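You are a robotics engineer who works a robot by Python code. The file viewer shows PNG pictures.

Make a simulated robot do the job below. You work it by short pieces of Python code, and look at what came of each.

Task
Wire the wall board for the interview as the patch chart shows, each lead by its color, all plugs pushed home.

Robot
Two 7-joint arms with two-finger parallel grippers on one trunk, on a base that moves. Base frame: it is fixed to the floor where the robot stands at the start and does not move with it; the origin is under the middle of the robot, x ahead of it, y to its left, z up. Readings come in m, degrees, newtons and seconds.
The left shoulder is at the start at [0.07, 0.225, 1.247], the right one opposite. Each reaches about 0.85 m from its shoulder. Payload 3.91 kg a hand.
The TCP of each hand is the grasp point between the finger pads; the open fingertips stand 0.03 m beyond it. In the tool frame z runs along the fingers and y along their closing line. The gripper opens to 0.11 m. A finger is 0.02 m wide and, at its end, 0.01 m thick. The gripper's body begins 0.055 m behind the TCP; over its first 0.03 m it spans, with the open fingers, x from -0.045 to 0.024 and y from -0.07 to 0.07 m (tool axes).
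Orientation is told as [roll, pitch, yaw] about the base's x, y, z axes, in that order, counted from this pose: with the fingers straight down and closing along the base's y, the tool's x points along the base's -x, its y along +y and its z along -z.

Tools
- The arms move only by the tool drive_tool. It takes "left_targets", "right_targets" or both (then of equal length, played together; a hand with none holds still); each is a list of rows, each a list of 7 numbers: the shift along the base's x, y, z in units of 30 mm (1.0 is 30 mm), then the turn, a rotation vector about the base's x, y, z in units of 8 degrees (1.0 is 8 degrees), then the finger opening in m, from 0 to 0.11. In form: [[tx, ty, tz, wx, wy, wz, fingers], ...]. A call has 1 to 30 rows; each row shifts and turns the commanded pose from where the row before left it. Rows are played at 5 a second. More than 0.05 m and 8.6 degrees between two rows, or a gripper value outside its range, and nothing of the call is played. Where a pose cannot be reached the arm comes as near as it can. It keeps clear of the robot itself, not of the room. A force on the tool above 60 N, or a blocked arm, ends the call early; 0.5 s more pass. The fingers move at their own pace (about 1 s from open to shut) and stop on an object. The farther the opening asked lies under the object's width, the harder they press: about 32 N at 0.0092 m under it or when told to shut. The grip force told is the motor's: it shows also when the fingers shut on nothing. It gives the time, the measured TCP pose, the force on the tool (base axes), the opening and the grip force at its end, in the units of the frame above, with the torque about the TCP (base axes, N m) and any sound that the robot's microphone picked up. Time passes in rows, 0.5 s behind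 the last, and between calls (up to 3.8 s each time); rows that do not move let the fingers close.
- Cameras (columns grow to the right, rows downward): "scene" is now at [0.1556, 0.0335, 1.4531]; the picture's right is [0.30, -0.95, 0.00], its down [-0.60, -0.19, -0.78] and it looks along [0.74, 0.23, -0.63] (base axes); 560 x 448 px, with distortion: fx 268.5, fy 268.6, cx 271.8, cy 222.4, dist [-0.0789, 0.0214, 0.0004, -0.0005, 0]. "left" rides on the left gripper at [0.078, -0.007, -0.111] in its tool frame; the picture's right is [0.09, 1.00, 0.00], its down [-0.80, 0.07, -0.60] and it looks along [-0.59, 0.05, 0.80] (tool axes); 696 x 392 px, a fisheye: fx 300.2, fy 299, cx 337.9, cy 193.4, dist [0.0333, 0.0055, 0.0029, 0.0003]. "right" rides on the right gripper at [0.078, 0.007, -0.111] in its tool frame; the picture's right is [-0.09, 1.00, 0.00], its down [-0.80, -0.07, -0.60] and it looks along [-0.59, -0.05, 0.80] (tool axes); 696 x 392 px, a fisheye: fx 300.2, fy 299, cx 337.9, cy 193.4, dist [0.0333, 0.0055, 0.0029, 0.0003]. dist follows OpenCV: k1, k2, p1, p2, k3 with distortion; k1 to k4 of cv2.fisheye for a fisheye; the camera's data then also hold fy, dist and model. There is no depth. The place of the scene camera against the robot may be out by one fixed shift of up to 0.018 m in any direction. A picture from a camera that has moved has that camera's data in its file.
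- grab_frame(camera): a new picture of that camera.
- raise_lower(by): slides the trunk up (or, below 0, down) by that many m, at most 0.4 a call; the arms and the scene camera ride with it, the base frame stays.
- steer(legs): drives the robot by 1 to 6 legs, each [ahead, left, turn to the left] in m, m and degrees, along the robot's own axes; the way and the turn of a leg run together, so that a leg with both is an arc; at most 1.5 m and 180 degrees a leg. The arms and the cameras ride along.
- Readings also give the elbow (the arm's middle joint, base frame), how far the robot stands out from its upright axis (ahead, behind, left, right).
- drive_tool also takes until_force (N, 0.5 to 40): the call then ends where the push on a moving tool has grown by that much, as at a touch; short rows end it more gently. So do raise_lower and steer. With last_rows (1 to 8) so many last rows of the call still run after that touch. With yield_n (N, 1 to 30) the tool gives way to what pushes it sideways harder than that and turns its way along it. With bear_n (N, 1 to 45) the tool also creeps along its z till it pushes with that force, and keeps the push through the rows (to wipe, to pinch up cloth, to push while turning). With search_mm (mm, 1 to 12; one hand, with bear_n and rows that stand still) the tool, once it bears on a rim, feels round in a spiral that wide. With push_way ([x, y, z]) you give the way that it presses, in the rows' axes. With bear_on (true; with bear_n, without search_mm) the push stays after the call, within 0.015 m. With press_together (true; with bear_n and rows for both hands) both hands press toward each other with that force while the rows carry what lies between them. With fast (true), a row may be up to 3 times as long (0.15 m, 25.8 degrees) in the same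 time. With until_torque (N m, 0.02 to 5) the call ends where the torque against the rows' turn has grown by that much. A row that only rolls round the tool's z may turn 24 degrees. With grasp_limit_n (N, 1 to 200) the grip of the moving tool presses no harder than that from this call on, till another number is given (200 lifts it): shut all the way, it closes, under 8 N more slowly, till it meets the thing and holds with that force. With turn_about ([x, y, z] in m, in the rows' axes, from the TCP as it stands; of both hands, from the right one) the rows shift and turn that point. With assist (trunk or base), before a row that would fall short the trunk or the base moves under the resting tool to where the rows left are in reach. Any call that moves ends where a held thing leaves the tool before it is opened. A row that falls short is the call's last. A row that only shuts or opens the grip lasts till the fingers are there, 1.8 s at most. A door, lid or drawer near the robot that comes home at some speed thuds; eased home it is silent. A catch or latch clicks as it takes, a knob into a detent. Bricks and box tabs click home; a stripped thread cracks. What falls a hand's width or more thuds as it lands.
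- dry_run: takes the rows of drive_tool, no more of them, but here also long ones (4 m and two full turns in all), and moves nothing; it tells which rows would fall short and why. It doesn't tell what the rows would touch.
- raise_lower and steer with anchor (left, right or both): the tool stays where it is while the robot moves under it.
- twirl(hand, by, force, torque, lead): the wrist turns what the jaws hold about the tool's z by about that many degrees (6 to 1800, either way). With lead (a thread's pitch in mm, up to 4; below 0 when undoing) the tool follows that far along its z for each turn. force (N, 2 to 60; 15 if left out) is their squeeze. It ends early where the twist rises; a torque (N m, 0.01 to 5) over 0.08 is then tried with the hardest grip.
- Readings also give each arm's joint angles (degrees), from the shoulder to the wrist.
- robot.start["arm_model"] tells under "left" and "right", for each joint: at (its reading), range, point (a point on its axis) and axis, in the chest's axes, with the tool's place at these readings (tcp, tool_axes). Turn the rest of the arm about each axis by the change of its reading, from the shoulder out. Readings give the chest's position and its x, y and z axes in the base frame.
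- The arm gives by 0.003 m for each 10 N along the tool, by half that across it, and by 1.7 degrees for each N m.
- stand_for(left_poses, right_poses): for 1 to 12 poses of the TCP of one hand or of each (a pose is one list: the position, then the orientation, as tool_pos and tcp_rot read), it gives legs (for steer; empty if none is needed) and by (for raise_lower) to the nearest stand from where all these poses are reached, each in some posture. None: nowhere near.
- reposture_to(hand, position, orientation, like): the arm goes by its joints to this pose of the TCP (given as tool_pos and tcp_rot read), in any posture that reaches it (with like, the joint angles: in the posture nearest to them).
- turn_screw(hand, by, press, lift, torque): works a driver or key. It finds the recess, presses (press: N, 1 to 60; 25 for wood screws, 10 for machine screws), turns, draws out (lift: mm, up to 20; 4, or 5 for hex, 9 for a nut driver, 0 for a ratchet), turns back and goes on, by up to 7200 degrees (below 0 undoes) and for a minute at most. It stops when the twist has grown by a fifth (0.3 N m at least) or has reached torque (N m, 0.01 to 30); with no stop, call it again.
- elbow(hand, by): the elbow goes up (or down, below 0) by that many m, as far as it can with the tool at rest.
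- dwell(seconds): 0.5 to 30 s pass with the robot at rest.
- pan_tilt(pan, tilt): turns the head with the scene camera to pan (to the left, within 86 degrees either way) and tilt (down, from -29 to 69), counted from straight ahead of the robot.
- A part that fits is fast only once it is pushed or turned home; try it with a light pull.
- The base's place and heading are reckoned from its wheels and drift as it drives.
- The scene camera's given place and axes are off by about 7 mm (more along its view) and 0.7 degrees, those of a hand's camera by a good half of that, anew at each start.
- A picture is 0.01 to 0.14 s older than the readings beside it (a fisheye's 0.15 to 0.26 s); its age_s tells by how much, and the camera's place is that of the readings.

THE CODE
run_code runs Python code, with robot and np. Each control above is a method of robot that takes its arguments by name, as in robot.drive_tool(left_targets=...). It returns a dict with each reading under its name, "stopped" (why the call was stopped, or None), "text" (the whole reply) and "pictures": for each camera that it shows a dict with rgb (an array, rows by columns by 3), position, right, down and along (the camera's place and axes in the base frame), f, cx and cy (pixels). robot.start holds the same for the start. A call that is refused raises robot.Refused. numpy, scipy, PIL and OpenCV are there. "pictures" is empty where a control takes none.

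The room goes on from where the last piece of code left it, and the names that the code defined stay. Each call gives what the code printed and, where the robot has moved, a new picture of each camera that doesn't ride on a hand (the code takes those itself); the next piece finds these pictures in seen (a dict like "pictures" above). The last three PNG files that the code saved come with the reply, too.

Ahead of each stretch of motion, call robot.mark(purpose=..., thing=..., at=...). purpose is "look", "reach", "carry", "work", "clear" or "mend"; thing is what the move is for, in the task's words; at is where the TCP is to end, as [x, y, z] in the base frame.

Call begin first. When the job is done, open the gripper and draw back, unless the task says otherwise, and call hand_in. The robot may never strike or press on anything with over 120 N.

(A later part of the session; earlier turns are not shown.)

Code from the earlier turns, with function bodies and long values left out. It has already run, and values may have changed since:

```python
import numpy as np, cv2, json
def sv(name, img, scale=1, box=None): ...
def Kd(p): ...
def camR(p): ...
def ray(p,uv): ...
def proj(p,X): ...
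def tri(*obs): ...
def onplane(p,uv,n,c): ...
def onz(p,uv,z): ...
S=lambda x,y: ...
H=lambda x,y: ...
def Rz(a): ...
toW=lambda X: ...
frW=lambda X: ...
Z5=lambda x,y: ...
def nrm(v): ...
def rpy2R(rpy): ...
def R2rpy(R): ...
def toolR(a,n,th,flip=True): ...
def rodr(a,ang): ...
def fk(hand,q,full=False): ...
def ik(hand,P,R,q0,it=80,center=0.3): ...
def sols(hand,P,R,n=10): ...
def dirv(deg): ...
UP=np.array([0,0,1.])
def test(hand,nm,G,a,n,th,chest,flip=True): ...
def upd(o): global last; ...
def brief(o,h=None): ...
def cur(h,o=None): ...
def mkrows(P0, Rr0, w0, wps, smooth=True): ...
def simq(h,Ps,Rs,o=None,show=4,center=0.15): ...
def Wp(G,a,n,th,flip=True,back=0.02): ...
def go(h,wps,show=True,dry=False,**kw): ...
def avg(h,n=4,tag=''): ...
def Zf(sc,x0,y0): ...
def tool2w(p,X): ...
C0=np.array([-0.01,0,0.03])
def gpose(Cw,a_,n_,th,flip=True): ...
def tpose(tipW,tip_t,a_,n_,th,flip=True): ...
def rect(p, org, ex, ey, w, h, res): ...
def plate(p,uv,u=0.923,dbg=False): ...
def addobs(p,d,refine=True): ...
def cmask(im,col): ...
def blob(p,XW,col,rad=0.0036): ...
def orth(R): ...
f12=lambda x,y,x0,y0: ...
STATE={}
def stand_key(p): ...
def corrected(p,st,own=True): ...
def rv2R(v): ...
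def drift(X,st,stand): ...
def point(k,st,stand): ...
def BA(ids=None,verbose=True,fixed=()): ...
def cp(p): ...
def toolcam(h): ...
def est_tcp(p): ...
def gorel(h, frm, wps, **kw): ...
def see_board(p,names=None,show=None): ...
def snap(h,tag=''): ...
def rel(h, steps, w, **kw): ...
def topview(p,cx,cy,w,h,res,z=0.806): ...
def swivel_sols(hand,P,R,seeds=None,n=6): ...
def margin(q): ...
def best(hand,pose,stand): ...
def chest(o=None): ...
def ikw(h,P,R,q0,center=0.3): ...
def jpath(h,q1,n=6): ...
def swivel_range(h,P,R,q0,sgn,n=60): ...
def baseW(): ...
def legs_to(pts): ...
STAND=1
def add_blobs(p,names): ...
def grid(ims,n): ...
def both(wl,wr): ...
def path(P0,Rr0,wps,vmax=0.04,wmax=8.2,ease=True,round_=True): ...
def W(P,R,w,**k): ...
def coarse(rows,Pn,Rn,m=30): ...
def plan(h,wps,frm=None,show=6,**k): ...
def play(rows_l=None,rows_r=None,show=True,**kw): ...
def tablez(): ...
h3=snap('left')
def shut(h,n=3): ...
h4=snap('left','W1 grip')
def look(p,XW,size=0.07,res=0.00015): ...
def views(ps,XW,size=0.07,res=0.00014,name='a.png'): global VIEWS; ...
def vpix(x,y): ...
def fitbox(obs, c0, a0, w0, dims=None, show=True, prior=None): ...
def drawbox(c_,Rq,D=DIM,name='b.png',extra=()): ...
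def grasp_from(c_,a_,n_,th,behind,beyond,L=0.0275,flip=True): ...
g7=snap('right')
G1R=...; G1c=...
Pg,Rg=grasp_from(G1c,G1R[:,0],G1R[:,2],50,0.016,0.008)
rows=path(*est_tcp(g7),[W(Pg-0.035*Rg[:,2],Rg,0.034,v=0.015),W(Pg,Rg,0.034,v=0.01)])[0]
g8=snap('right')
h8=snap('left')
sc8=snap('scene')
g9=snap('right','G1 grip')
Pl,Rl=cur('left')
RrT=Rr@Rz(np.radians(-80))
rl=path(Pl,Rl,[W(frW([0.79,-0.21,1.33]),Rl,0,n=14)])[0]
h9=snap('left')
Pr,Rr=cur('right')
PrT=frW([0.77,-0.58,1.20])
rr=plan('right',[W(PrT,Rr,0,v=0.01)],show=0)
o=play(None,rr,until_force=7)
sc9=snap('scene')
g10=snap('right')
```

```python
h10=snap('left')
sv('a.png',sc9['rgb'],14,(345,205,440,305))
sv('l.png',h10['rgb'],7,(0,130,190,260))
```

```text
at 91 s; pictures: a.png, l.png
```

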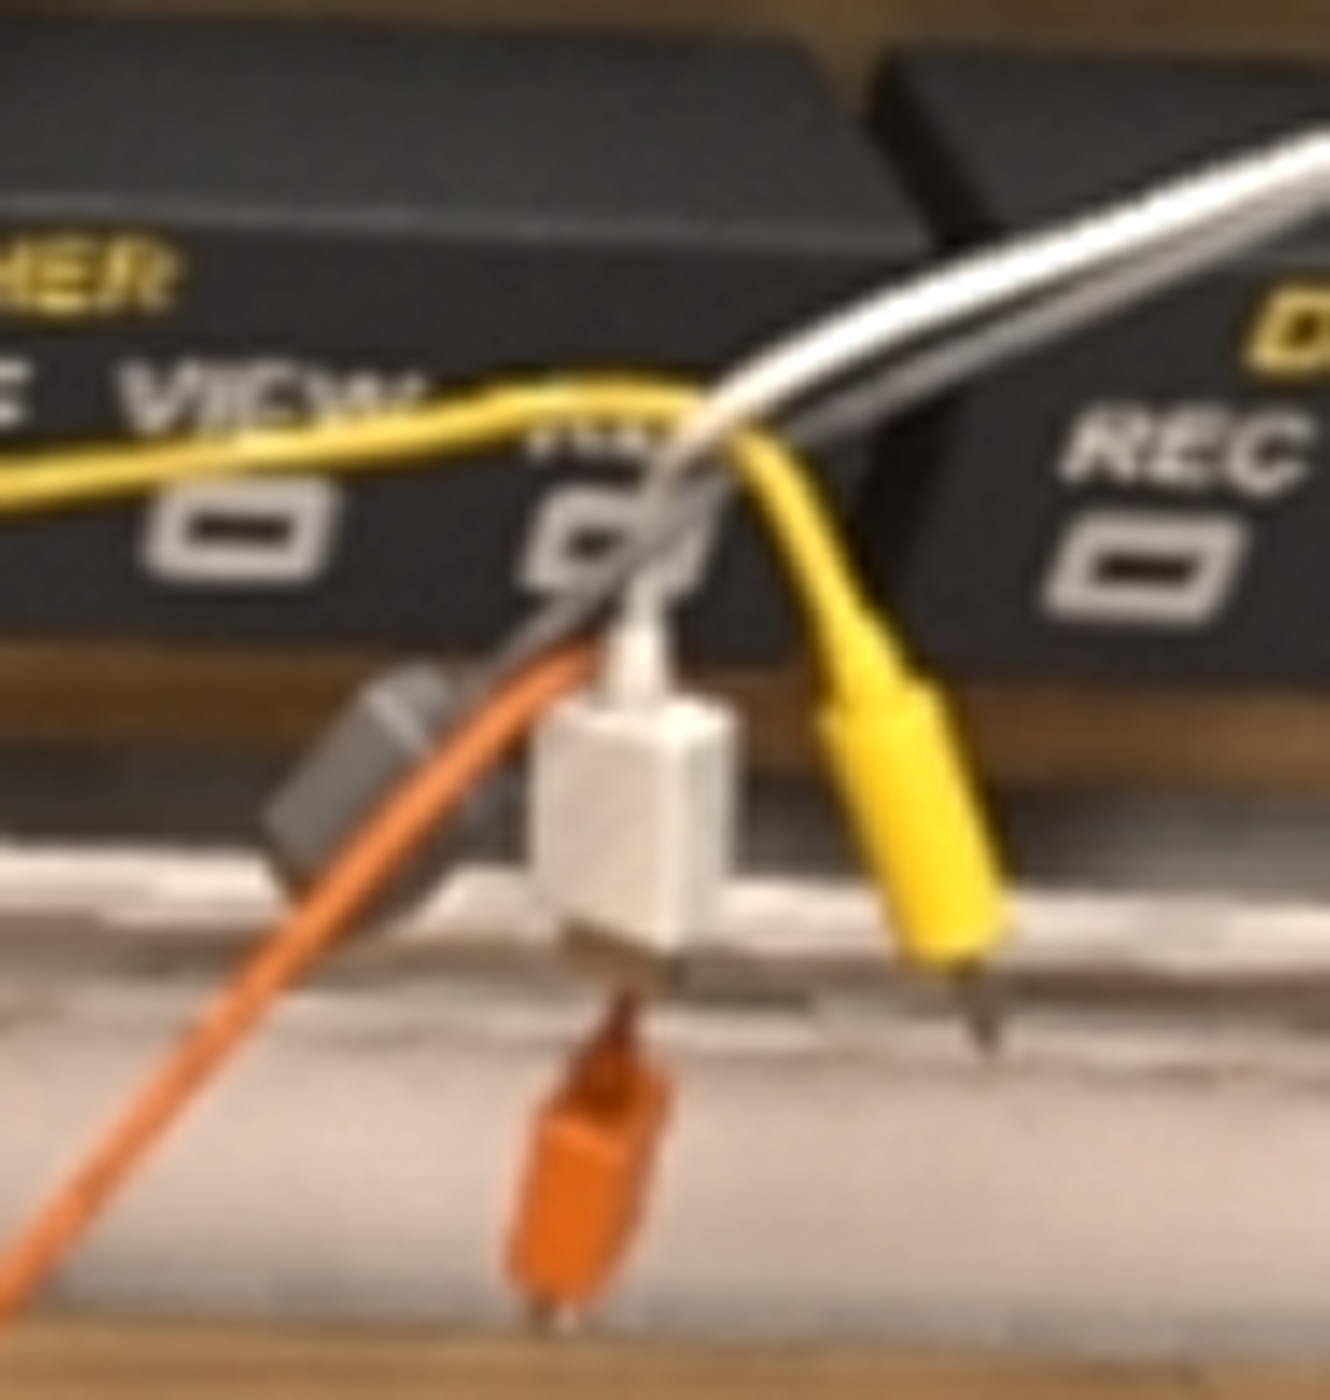

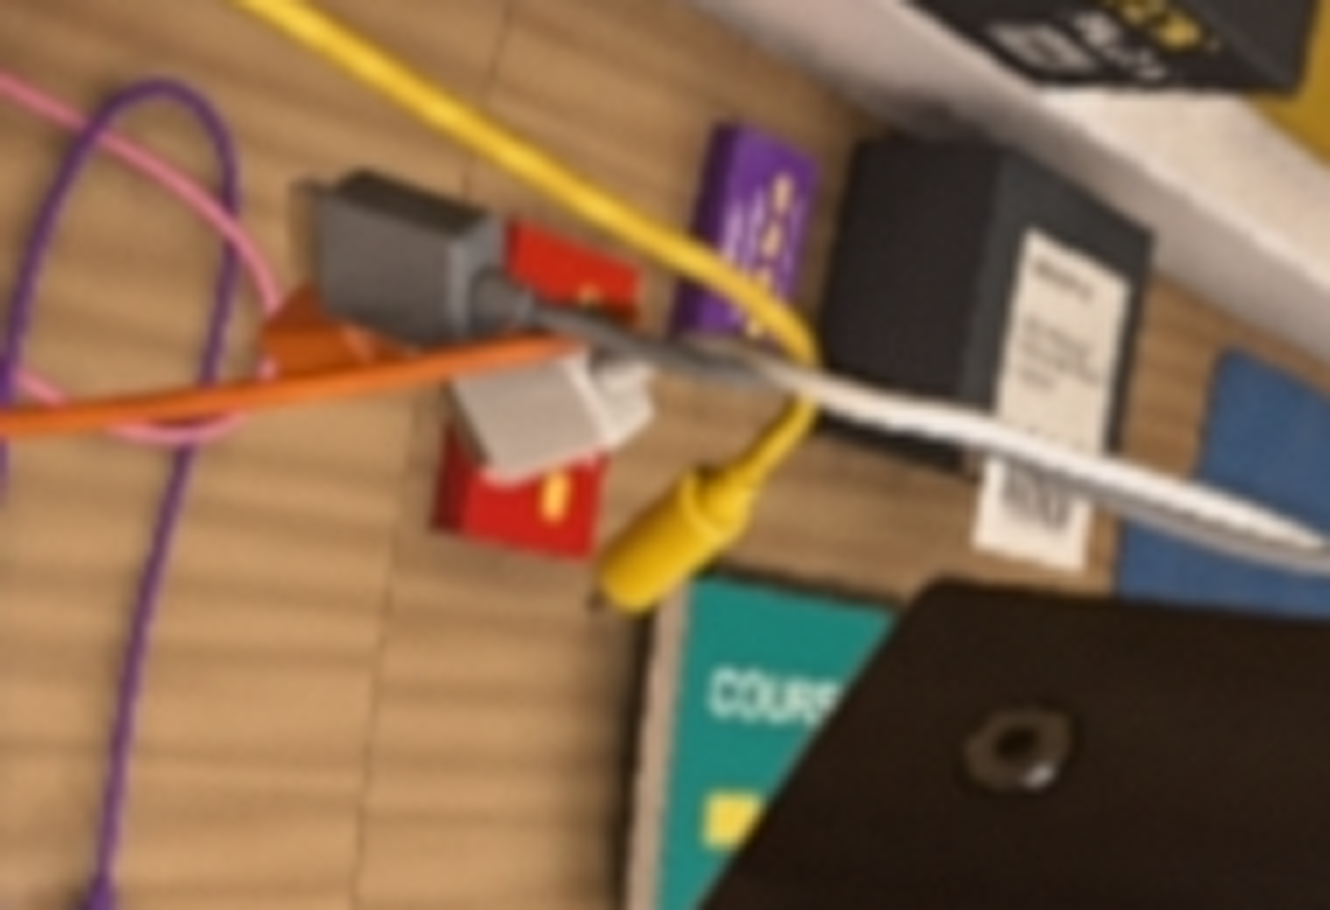

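```python
Pl,Rl=cur('left'); Pr,Rr=cur('right')
dW=frW([0,-0.07,0.02])
RrT=rv2R(frW([0,-1,0])*np.radians(15))@Rr
rl=path(Pl,Rl,[W(Pl+dW,Rl,0,n=10)])[0]; rr=path(Pr,Rr,[W(Pr+dW,RrT,0,n=10)])[0]
print(robot.dry_run(left_targets=rl,right_targets=rr)['text'])
o=play(rl,rr,until_force=6)
sc9=snap('scene'); sv('s.png',sc9['rgb'],3.5,(200,60,560,440))
h10=snap('left'); sv('l.png',h10['rgb'],5,(0,100,280,300))
```

```text
every row is in reach
t=94.9 stopped=None
 left W=[ 0.789  -0.2822  1.3501] rpy=[90.1, 0.0, -119.6] F=[-0.6 -1.4 -1.2] M=[0.03 0.02 0.02] w=0.0110 g=31.9 q=[88, 18, -46, 110, -53, -42, 16]
 right W=[ 0.7723 -0.6492  1.2198] rpy=[-55.7, 4.9, 130.3] F=[ 0.8  1.3 -0.7] M=[ 0.01  0.02 -0.01] w=0.0190 g=32.0 q=[160, 93, -114, 93, -82, 18, -19]
 left joints allow a turn about the tool's z of: [240.0, -140.0] | right joints allow a turn about the tool's z of: [190.0, -150.0] | heard: thud, thud
at 96 s; pictures: scene, s.png, l.png
```

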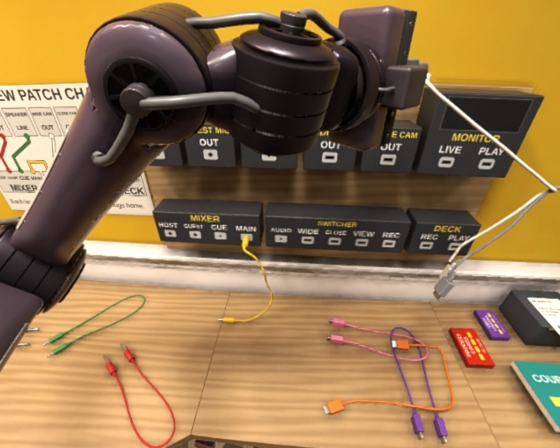

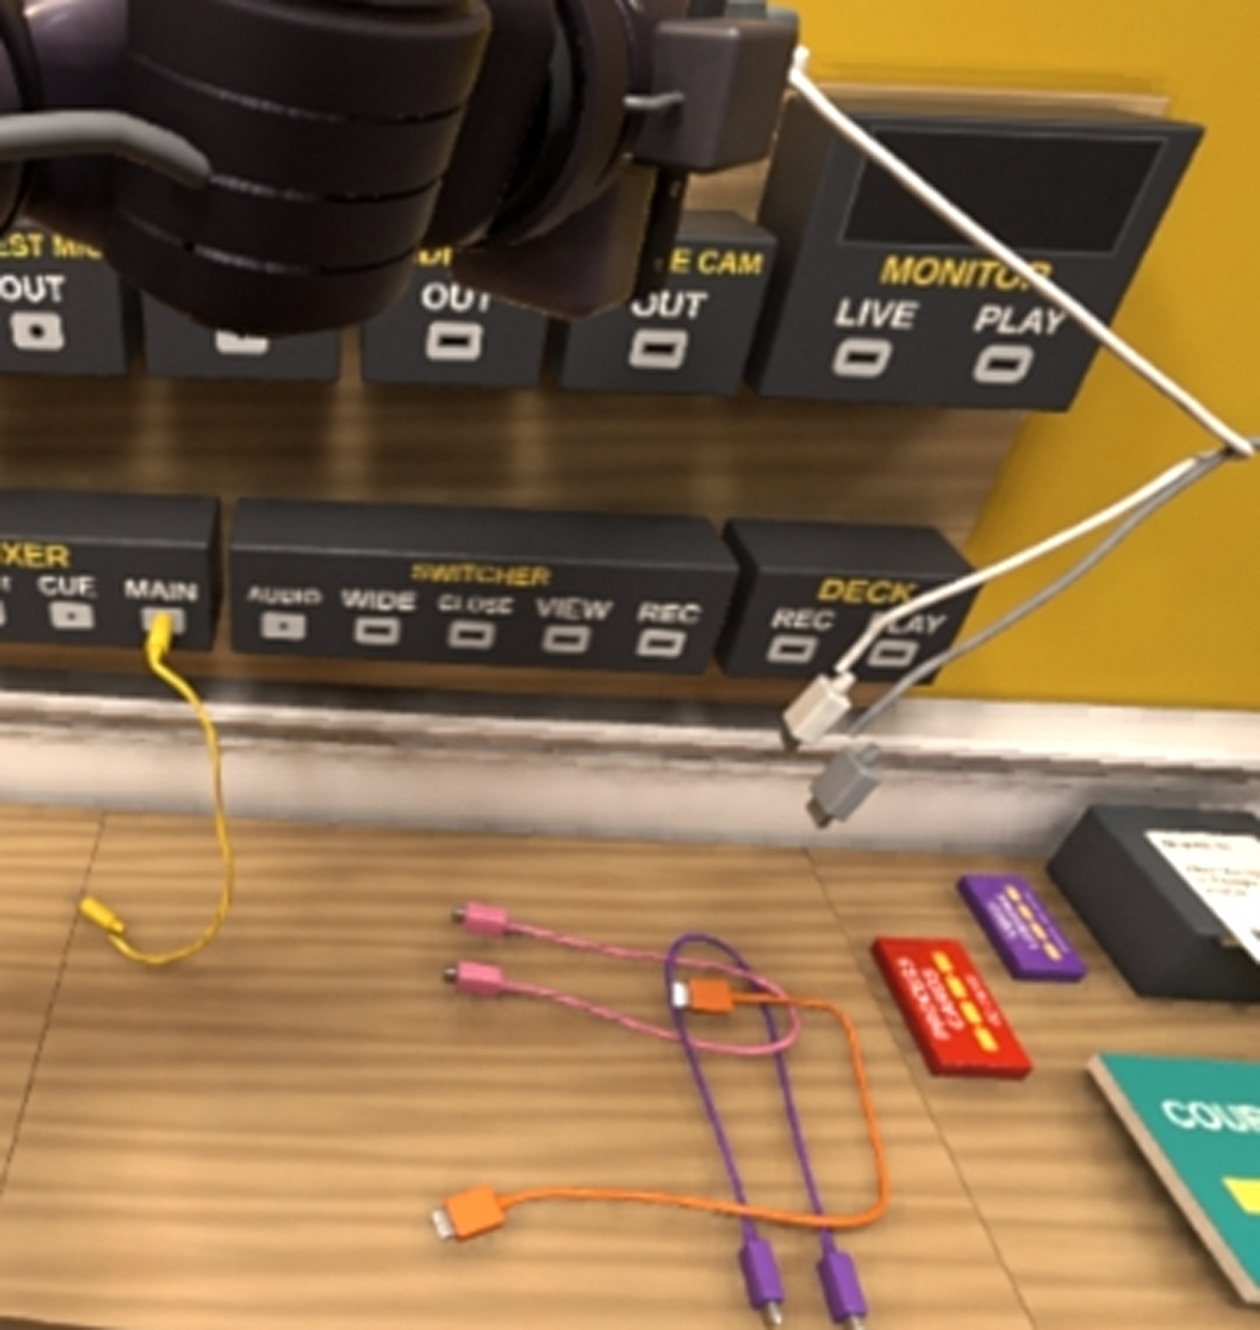

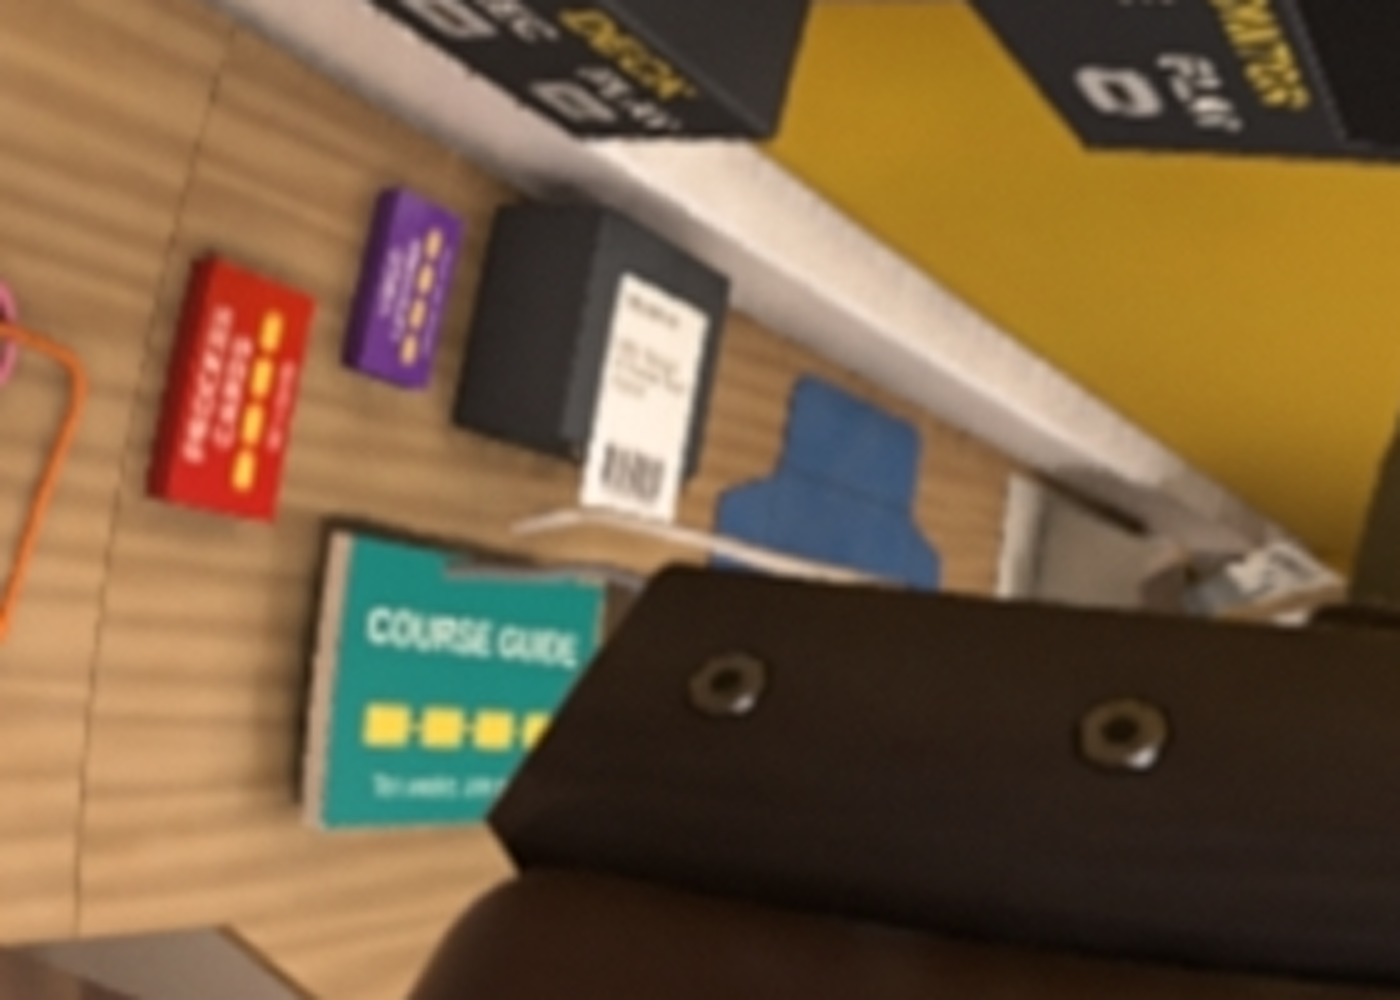

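```python
Pl,Rl=cur('left')
rl=plan('left',[W(frW([0.79,-0.08,1.33]),Rl,0,v=0.012)],show=0)
robot.mark(purpose='mend',thing='white lead, hooked on the gray one',at=list(frW([0.79,-0.08,1.33])))
o=play(rl,None,until_force=6); brief(o,'right')
sc9=snap('scene'); sv('s.png',sc9['rgb'],3.5,(160,40,560,440))
```

```text
17 rows; every row is in reach
t=107.9 stopped=None
 left W=[ 0.7885 -0.0797  1.329 ] rpy=[90.0, 0.0, -119.6] F=[ 0.3  1.3 -0.6] M=[ 0.03 -0.02 -0.01] w=0.0110 g=32.0 q=[69, 52, -22, 124, -54, -14, 15]
 left joints allow a turn about the tool's z of: [190.0, -160.0]
t=107.9 stopped=None
 right W=[ 0.7717 -0.6496  1.2196] rpy=[-55.7, 4.9, 130.3] F=[-0.3  0.7 -0.2] M=[-0.01  0.01 -0.03] w=0.0190 g=32.3 q=[160, 93, -114, 93, -82, 18, -19]
 left joints allow a turn about the tool's z of: [190.0, -160.0]
at 108 s; pictures: scene, s.png
```

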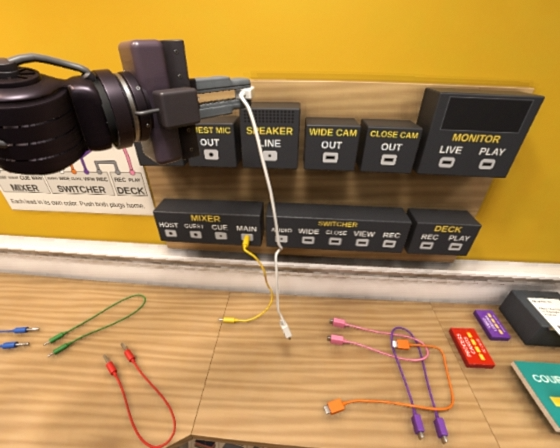

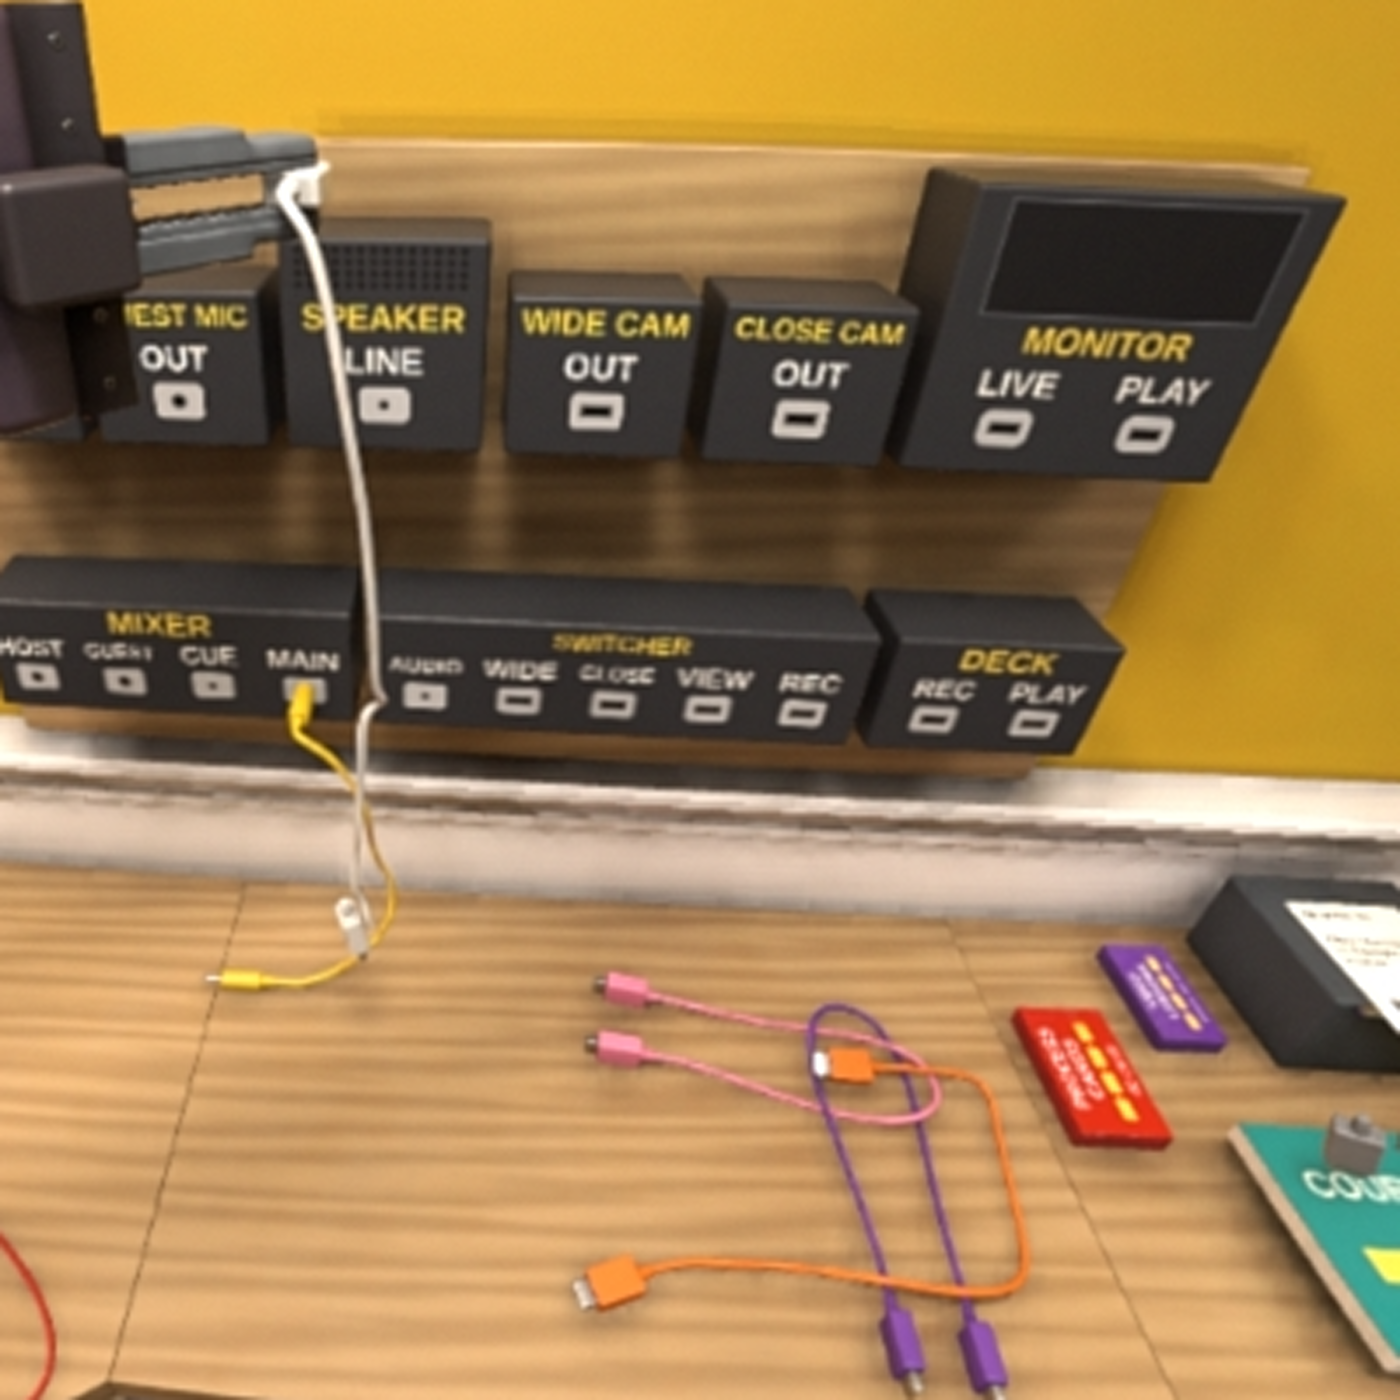

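```python
h11=snap('left'); g11=snap('right')
def tview(h,p,ctr,size=0.06,res=0.00012):
    # view of tool-frame point from the calibrated hand camera, x right = tool y
    t=toolcam(h); dv=nrm(np.array(ctr)-t['position']); ex=nrm(np.array([0,1.,0])-dv*dv[1]); ey=np.cross(dv,ex)
    n=int(size/res); xs=(np.arange(n)-(n-1)/2)*res
    X=np.array(ctr)+xs[None,:,None]*ex+xs[:,None,None]*ey
    uv=proj(t,X.reshape(-1,3)).reshape(n,n,2).astype(np.float32)
    return cv2.remap(p['rgb'],uv[...,0],uv[...,1],cv2.INTER_CUBIC),X
def axes_t(th): t=np.radians(th); return np.array([np.cos(t),0,np.sin(t)]),np.array([np.sin(t),0,-np.cos(t)])
a47,n47=axes_t(47); a50,n50=axes_t(50)
cL=C0+0.008*a47+0.008*n47
sv('a.png',np.hstack([tview('left',p,cL)[0] for p in (h3,h4,h11)]))
sv('b.png',np.hstack([tview('right',p,cL)[0] for p in (g8,g9,g11)]))
```

```text
at 112 s; pictures: a.png, b.png
```

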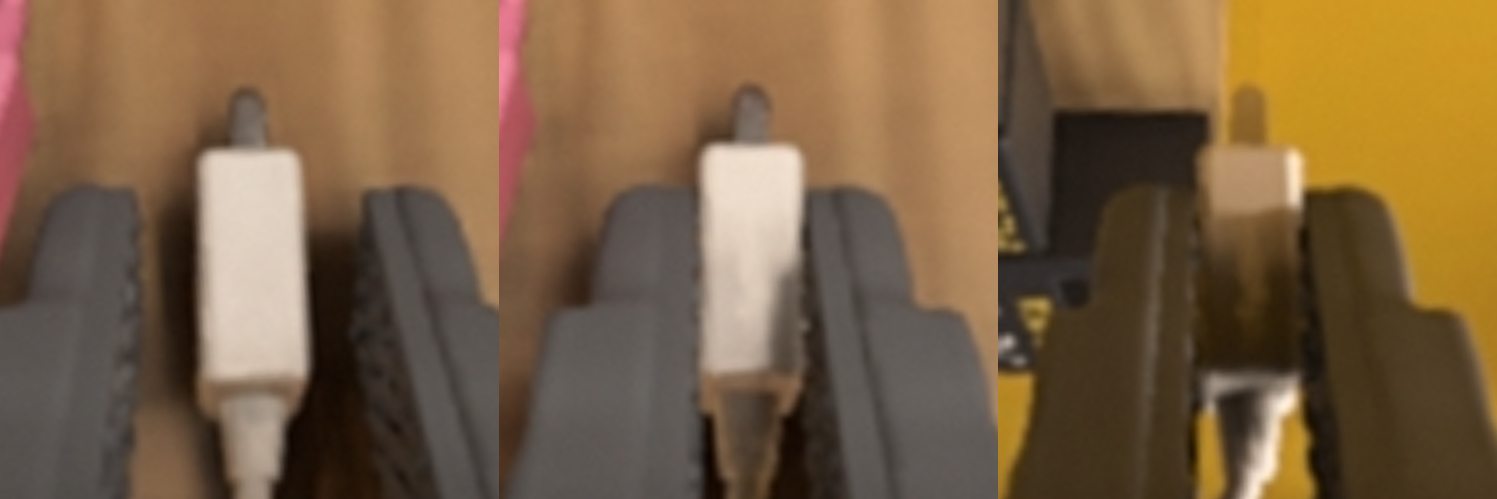

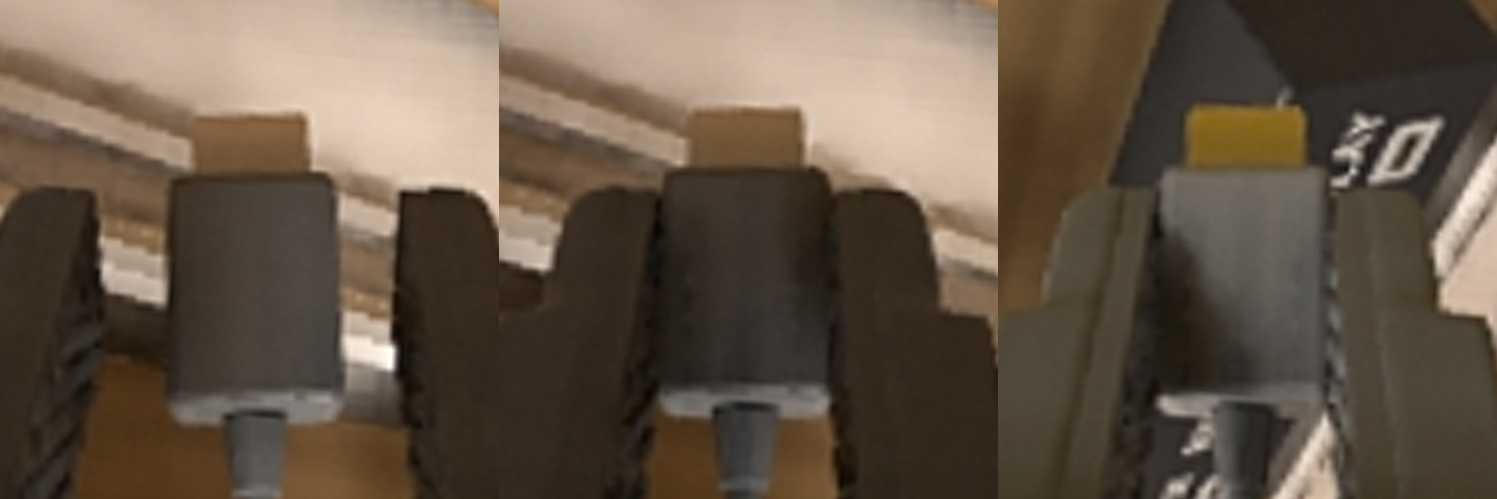

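```python
print(see_board(h11),see_board(g11)); st=BA(verbose=False)
def tpt(h,ctr,xy,n_,hgt,size=0.06,res=0.00012):
    t=toolcam(h); X=tview(h,h11,ctr,size,res)[1]; Y=X[int(round(xy[1])),int(round(xy[0]))]; dd=Y-t['position']
    return t['position']+dd*((n_@C0+hgt)-n_@t['position'])/(dd@n_)
P_,R_=est_tcp(h4); c0z=toW(P_+R_@C0)[2]; print('C0 above table',c0z-tablez(),'n tilt',R_.T@UP,n47)
hax=tablez()+0.0098-c0z
for nm,xy,dh in [('tip',(250,86),0.007),('front',(252,143),0.0098),('rear',(252,373),0.0098),('rearbot',(252,412),-0.0098),('fl',(201,160),.009),('fr',(304,160),.009)]:
    X=tpt('left',cL,xy,n47,hax+dh); print(nm,'a',round((X-C0)@a47,4),'y',round(X[1],4))
print('hax',hax)
for hx in (0.007,0.008,0.009):
  print(hx,[(nm,round((tpt('right',cL,xy,n50,hx+dh)-C0)@a50,4),round(tpt('right',cL,xy,n50,hx+dh)[1],4)) for nm,xy,dh in [('tipl',(188,108),0.002),('tipr',(305,108),0.002),('front',(245,168),0.0055),('rear',(245,386),0.0055),('rearbot',(245,418),-0.0055),('l',(160,380),.005),('r',(331,380),.005)]])
```

```text
['audio', 'wide', 'close', 'speaker', 'widecam'] ['dplay', 'mplay']
C0 above table 0.0012972929526624544 n tilt [ 0.7328  0.0013 -0.6805] [ 0.7314  0.     -0.682 ]
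tip a 0.026 y 0.0001
front a 0.0172 y 0.0002
rear a -0.0099 y -0.0001
rearbot a -0.0098 y 0.0004
fl a 0.0154 y -0.0057
fr a 0.0155 y 0.0062
hax 0.008502707047337577
0.007 [('tipl', np.float64(0.0264), np.float64(-0.0078)), ('tipr', np.float64(0.0263), np.float64(0.0068)), ('front', np.float64(0.0164), np.float64(-0.0005)), ('rear', np.float64(-0.0107), np.float64(-0.0002)), ('rearbot', np.float64(-0.0114), np.float64(-0.0005)), ('l', np.float64(-0.0099), np.float64(-0.0098)), ('r', np.float64(-0.0098), np.float64(0.0095))]
0.008 [('tipl', np.float64(0.0258), np.float64(-0.0077)), ('tipr', np.float64(0.0258), np.float64(0.0068)), ('front', np.float64(0.0159), np.float64(-0.0004)), ('rear', np.float64(-0.011), np.float64(-0.0002)), ('rearbot', np.float64(-0.0117), np.float64(-0.0004)), ('l', np.float64(-0.0102), np.float64(-0.0097)), ('r', np.float64(-0.0101), np.float64(0.0094))]
0.009 [('tipl', np.float64(0.0253), np.float64(-0.0076)), ('tipr', np.float64(0.0252), np.float64(0.0068)), ('front', np.float64(0.0154), np.float64(-0.0004)), ('rear', np.float64(-0.0113), np.float64(-0.0001)), ('rearbot', np.float64(-0.012), np.float64(-0.0004)), ('l', np.float64(-0.0105), np.float64(-0.0096)), ('r', np.float64(-0.0104), np.float64(0.0094))]
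at 112 s; pictures: none, as the robot has not moved
```

```python
tipW1=C0+0.0262*a47+0.0085*n47+[0,0.0001,0]
tipG1=C0+0.0258*a50+0.008*n50+[0,-0.0004,0]
def sock(k): return point(k,STATE,STAND)
def bdir():
    return nrm(np.cross([0,0,1.],sock('dplay')-sock('host')))
print(sock('srec'),bdir())
Sx=sock('srec'); aW=bdir()
P1,R=tpose([0.83,-0.33,1.19],tipG1,aW,UP,50); P2,_=tpose([0.83,-0.28,1.13],tipG1,aW,UP,50); P3,_=tpose(Sx-0.04*aW,tipG1,aW,UP,50)
rr=plan('right',[W(P1,R,0,v=0.022),W(P2,R,0,v=0.015),W(P3,R,0,v=0.018)])
```

```text
[ 0.9082 -0.3652  1.0349] [ 1.      0.0052 -0.    ]
28 rows; every row is in reach
0 [138  92 -94  93 -80  19 -19] 0.0 elb [ 0.36 -0.7   1.17]
6 [106  83 -60 113 -83   6 -20] 0.0 elb [ 0.4  -0.69  1.19]
7 [108  80 -62 115 -84   3 -20] 0.005 elb [ 0.42 -0.69  1.2 ]
8 [113  77 -67 117 -84   2 -19] 0.0117 elb [ 0.43 -0.69  1.21]
9 [119  74 -74 119 -84   0 -19] 0.0121 elb [ 0.44 -0.68  1.22]
10 [125  70 -80 120 -84  -1 -18] 0.0095 elb [ 0.45 -0.67  1.24]
11 [129  66 -85 121 -84  -2 -18] 0.0062 elb [ 0.46 -0.66  1.26]
12 [132  61 -89 121 -84  -3 -17] 0.0036 elb [ 0.47 -0.65  1.28]
18 [135  42 -98 122 -82  -9 -10] 0.0 elb [ 0.52 -0.58  1.33]
24 [ 124   46 -101  125  -78  -22  -13] 0.0 elb [ 0.54 -0.6   1.29]
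28 [109  57 -95 124 -72 -31 -28] 0.0 elb [ 0.52 -0.64  1.22]
at 115 s; pictures: scene
```

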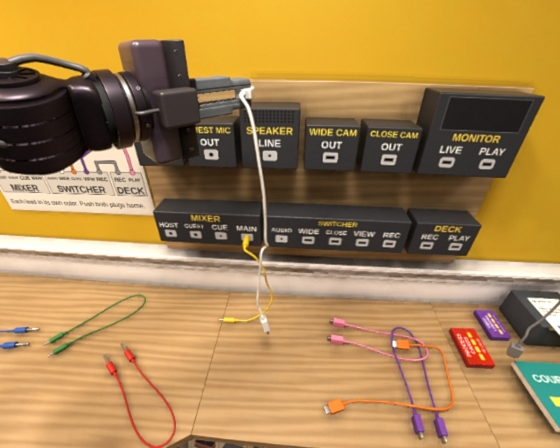

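```python
robot.mark(purpose='carry',thing='gray lead to SWITCHER REC',at=list(P3+frW([0.05,0,0])))
o=play(None,rr)
def obs(*hs):
    ps=[snap(h) for h in hs]; print([see_board(p) for p in ps]); BA(verbose=False); return ps
def tiperr(p,tip,k):
    P_,R_=est_tcp(p); return toW(P_+R_@tip)-sock(k)
g12,h12,sc12=obs('right','left','scene'); print(tiperr(g12,tipG1,'srec'))
sv('r.png',g12['rgb'],2); sv('l.png',h12['rgb'],2); sv('s.png',sc12['rgb'],3.5,(160,40,560,440))
```

```text
t=120.8 stopped=None
 right W=[ 0.8264 -0.3634  1.0529] rpy=[-0.4, 50.0, -166.4] F=[-0.5  0.9 -0.4] M=[ 0.02 -0.    0.02] w=0.0190 g=32.4 q=[132, 53, -122, 126, -60, -26, -22]
 right joints allow a turn about the tool's z of: [200.0, -150.0]
[['audio', 'wide', 'close', 'view', 'srec', 'drec', 'dplay'], ['audio', 'wide', 'close', 'speaker', 'widecam'], ['host', 'guest', 'cue', 'audio', 'wide', 'close', 'view', 'srec', 'guestmic', 'speaker', 'widecam', 'closecam', 'live', 'mplay']]
[-0.0383  0.0004 -0.0001]
at 121 s; pictures: scene, r.png, l.png, s.png
```

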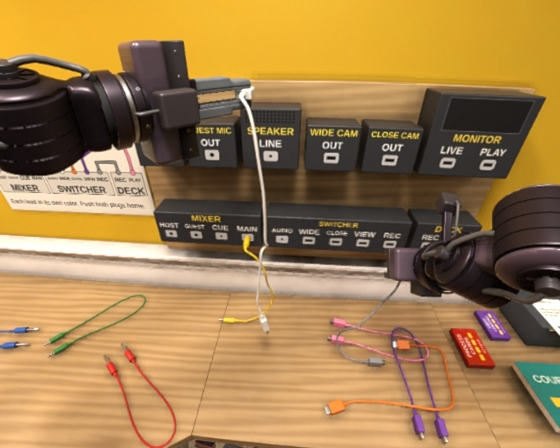

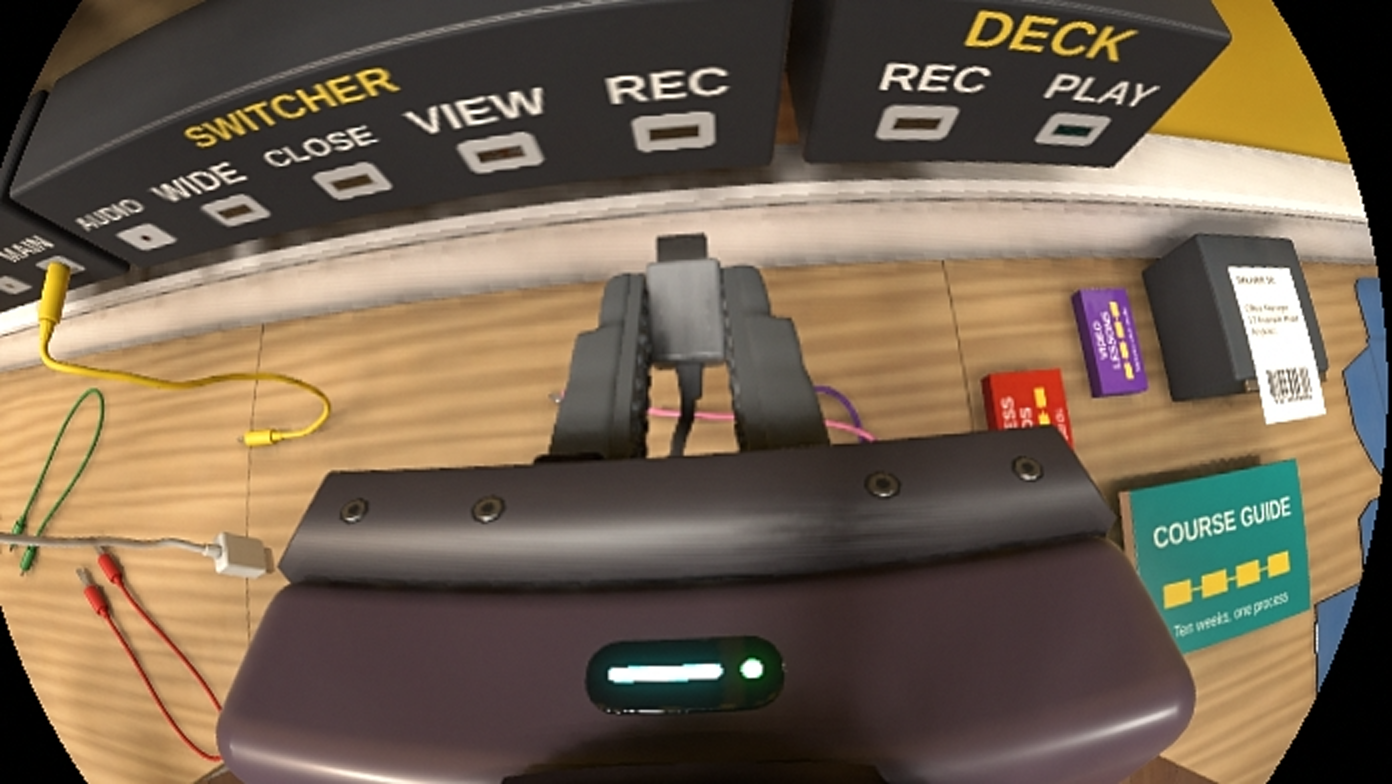

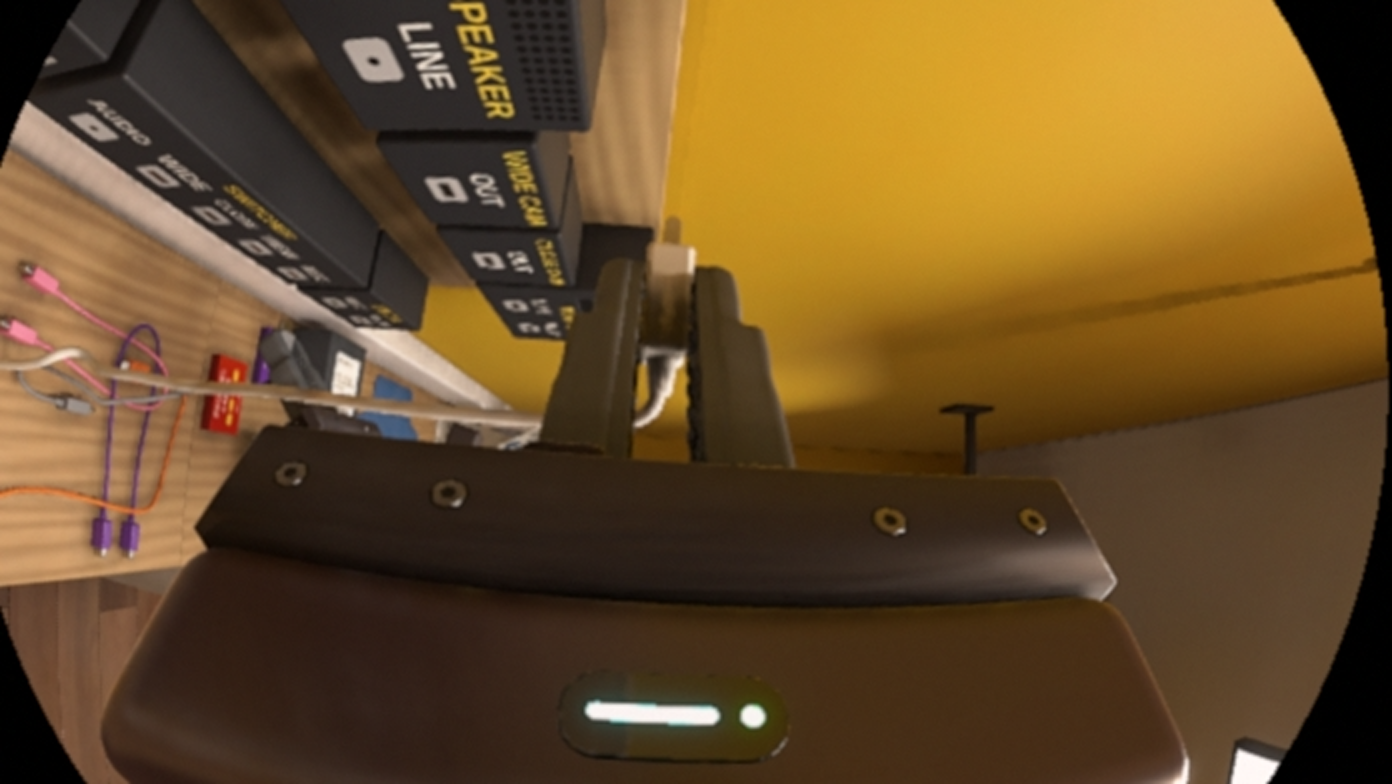

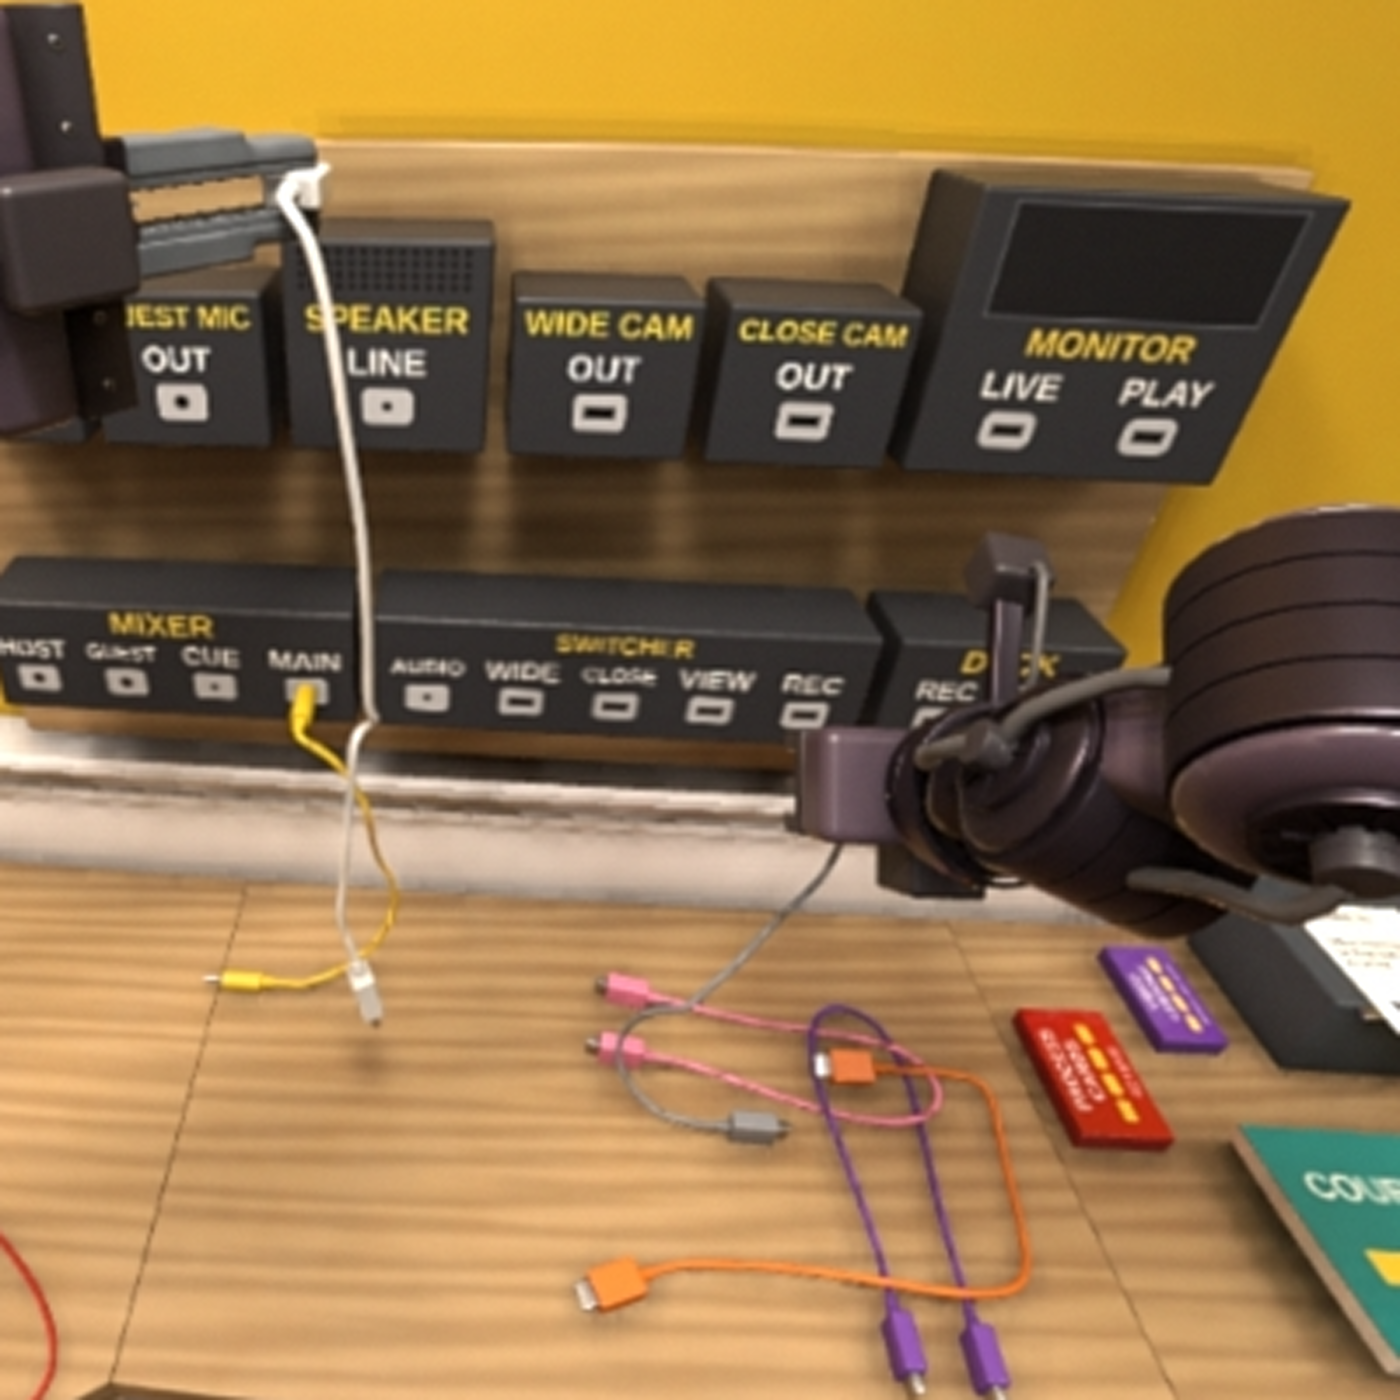

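```python
def inhand(p,tip,th,Wd,Tk,pin=0.009):
    P_,R_=est_tcp(p); a_,n_=axes_t(th); c_=toW(P_+R_@(tip-a_*(pin+0.0135)))
    A=toW(R_@a_); N=toW(R_@n_); return c_,A,N
c_,A,N=inhand(g12,tipG1,50,0,0)
views([cp(h12),cp(g12)],c_+A*0.01,size=0.07,res=0.0001); drawbox(c_,np.c_[A,np.cross(N,A),N],np.array([.027,.0195,.011]),extra=[c_+A*0.0225+s*0.007*np.cross(N,A) for s in(-1,1)])
```

```text
at 121 s; pictures: a.png, b.png
```

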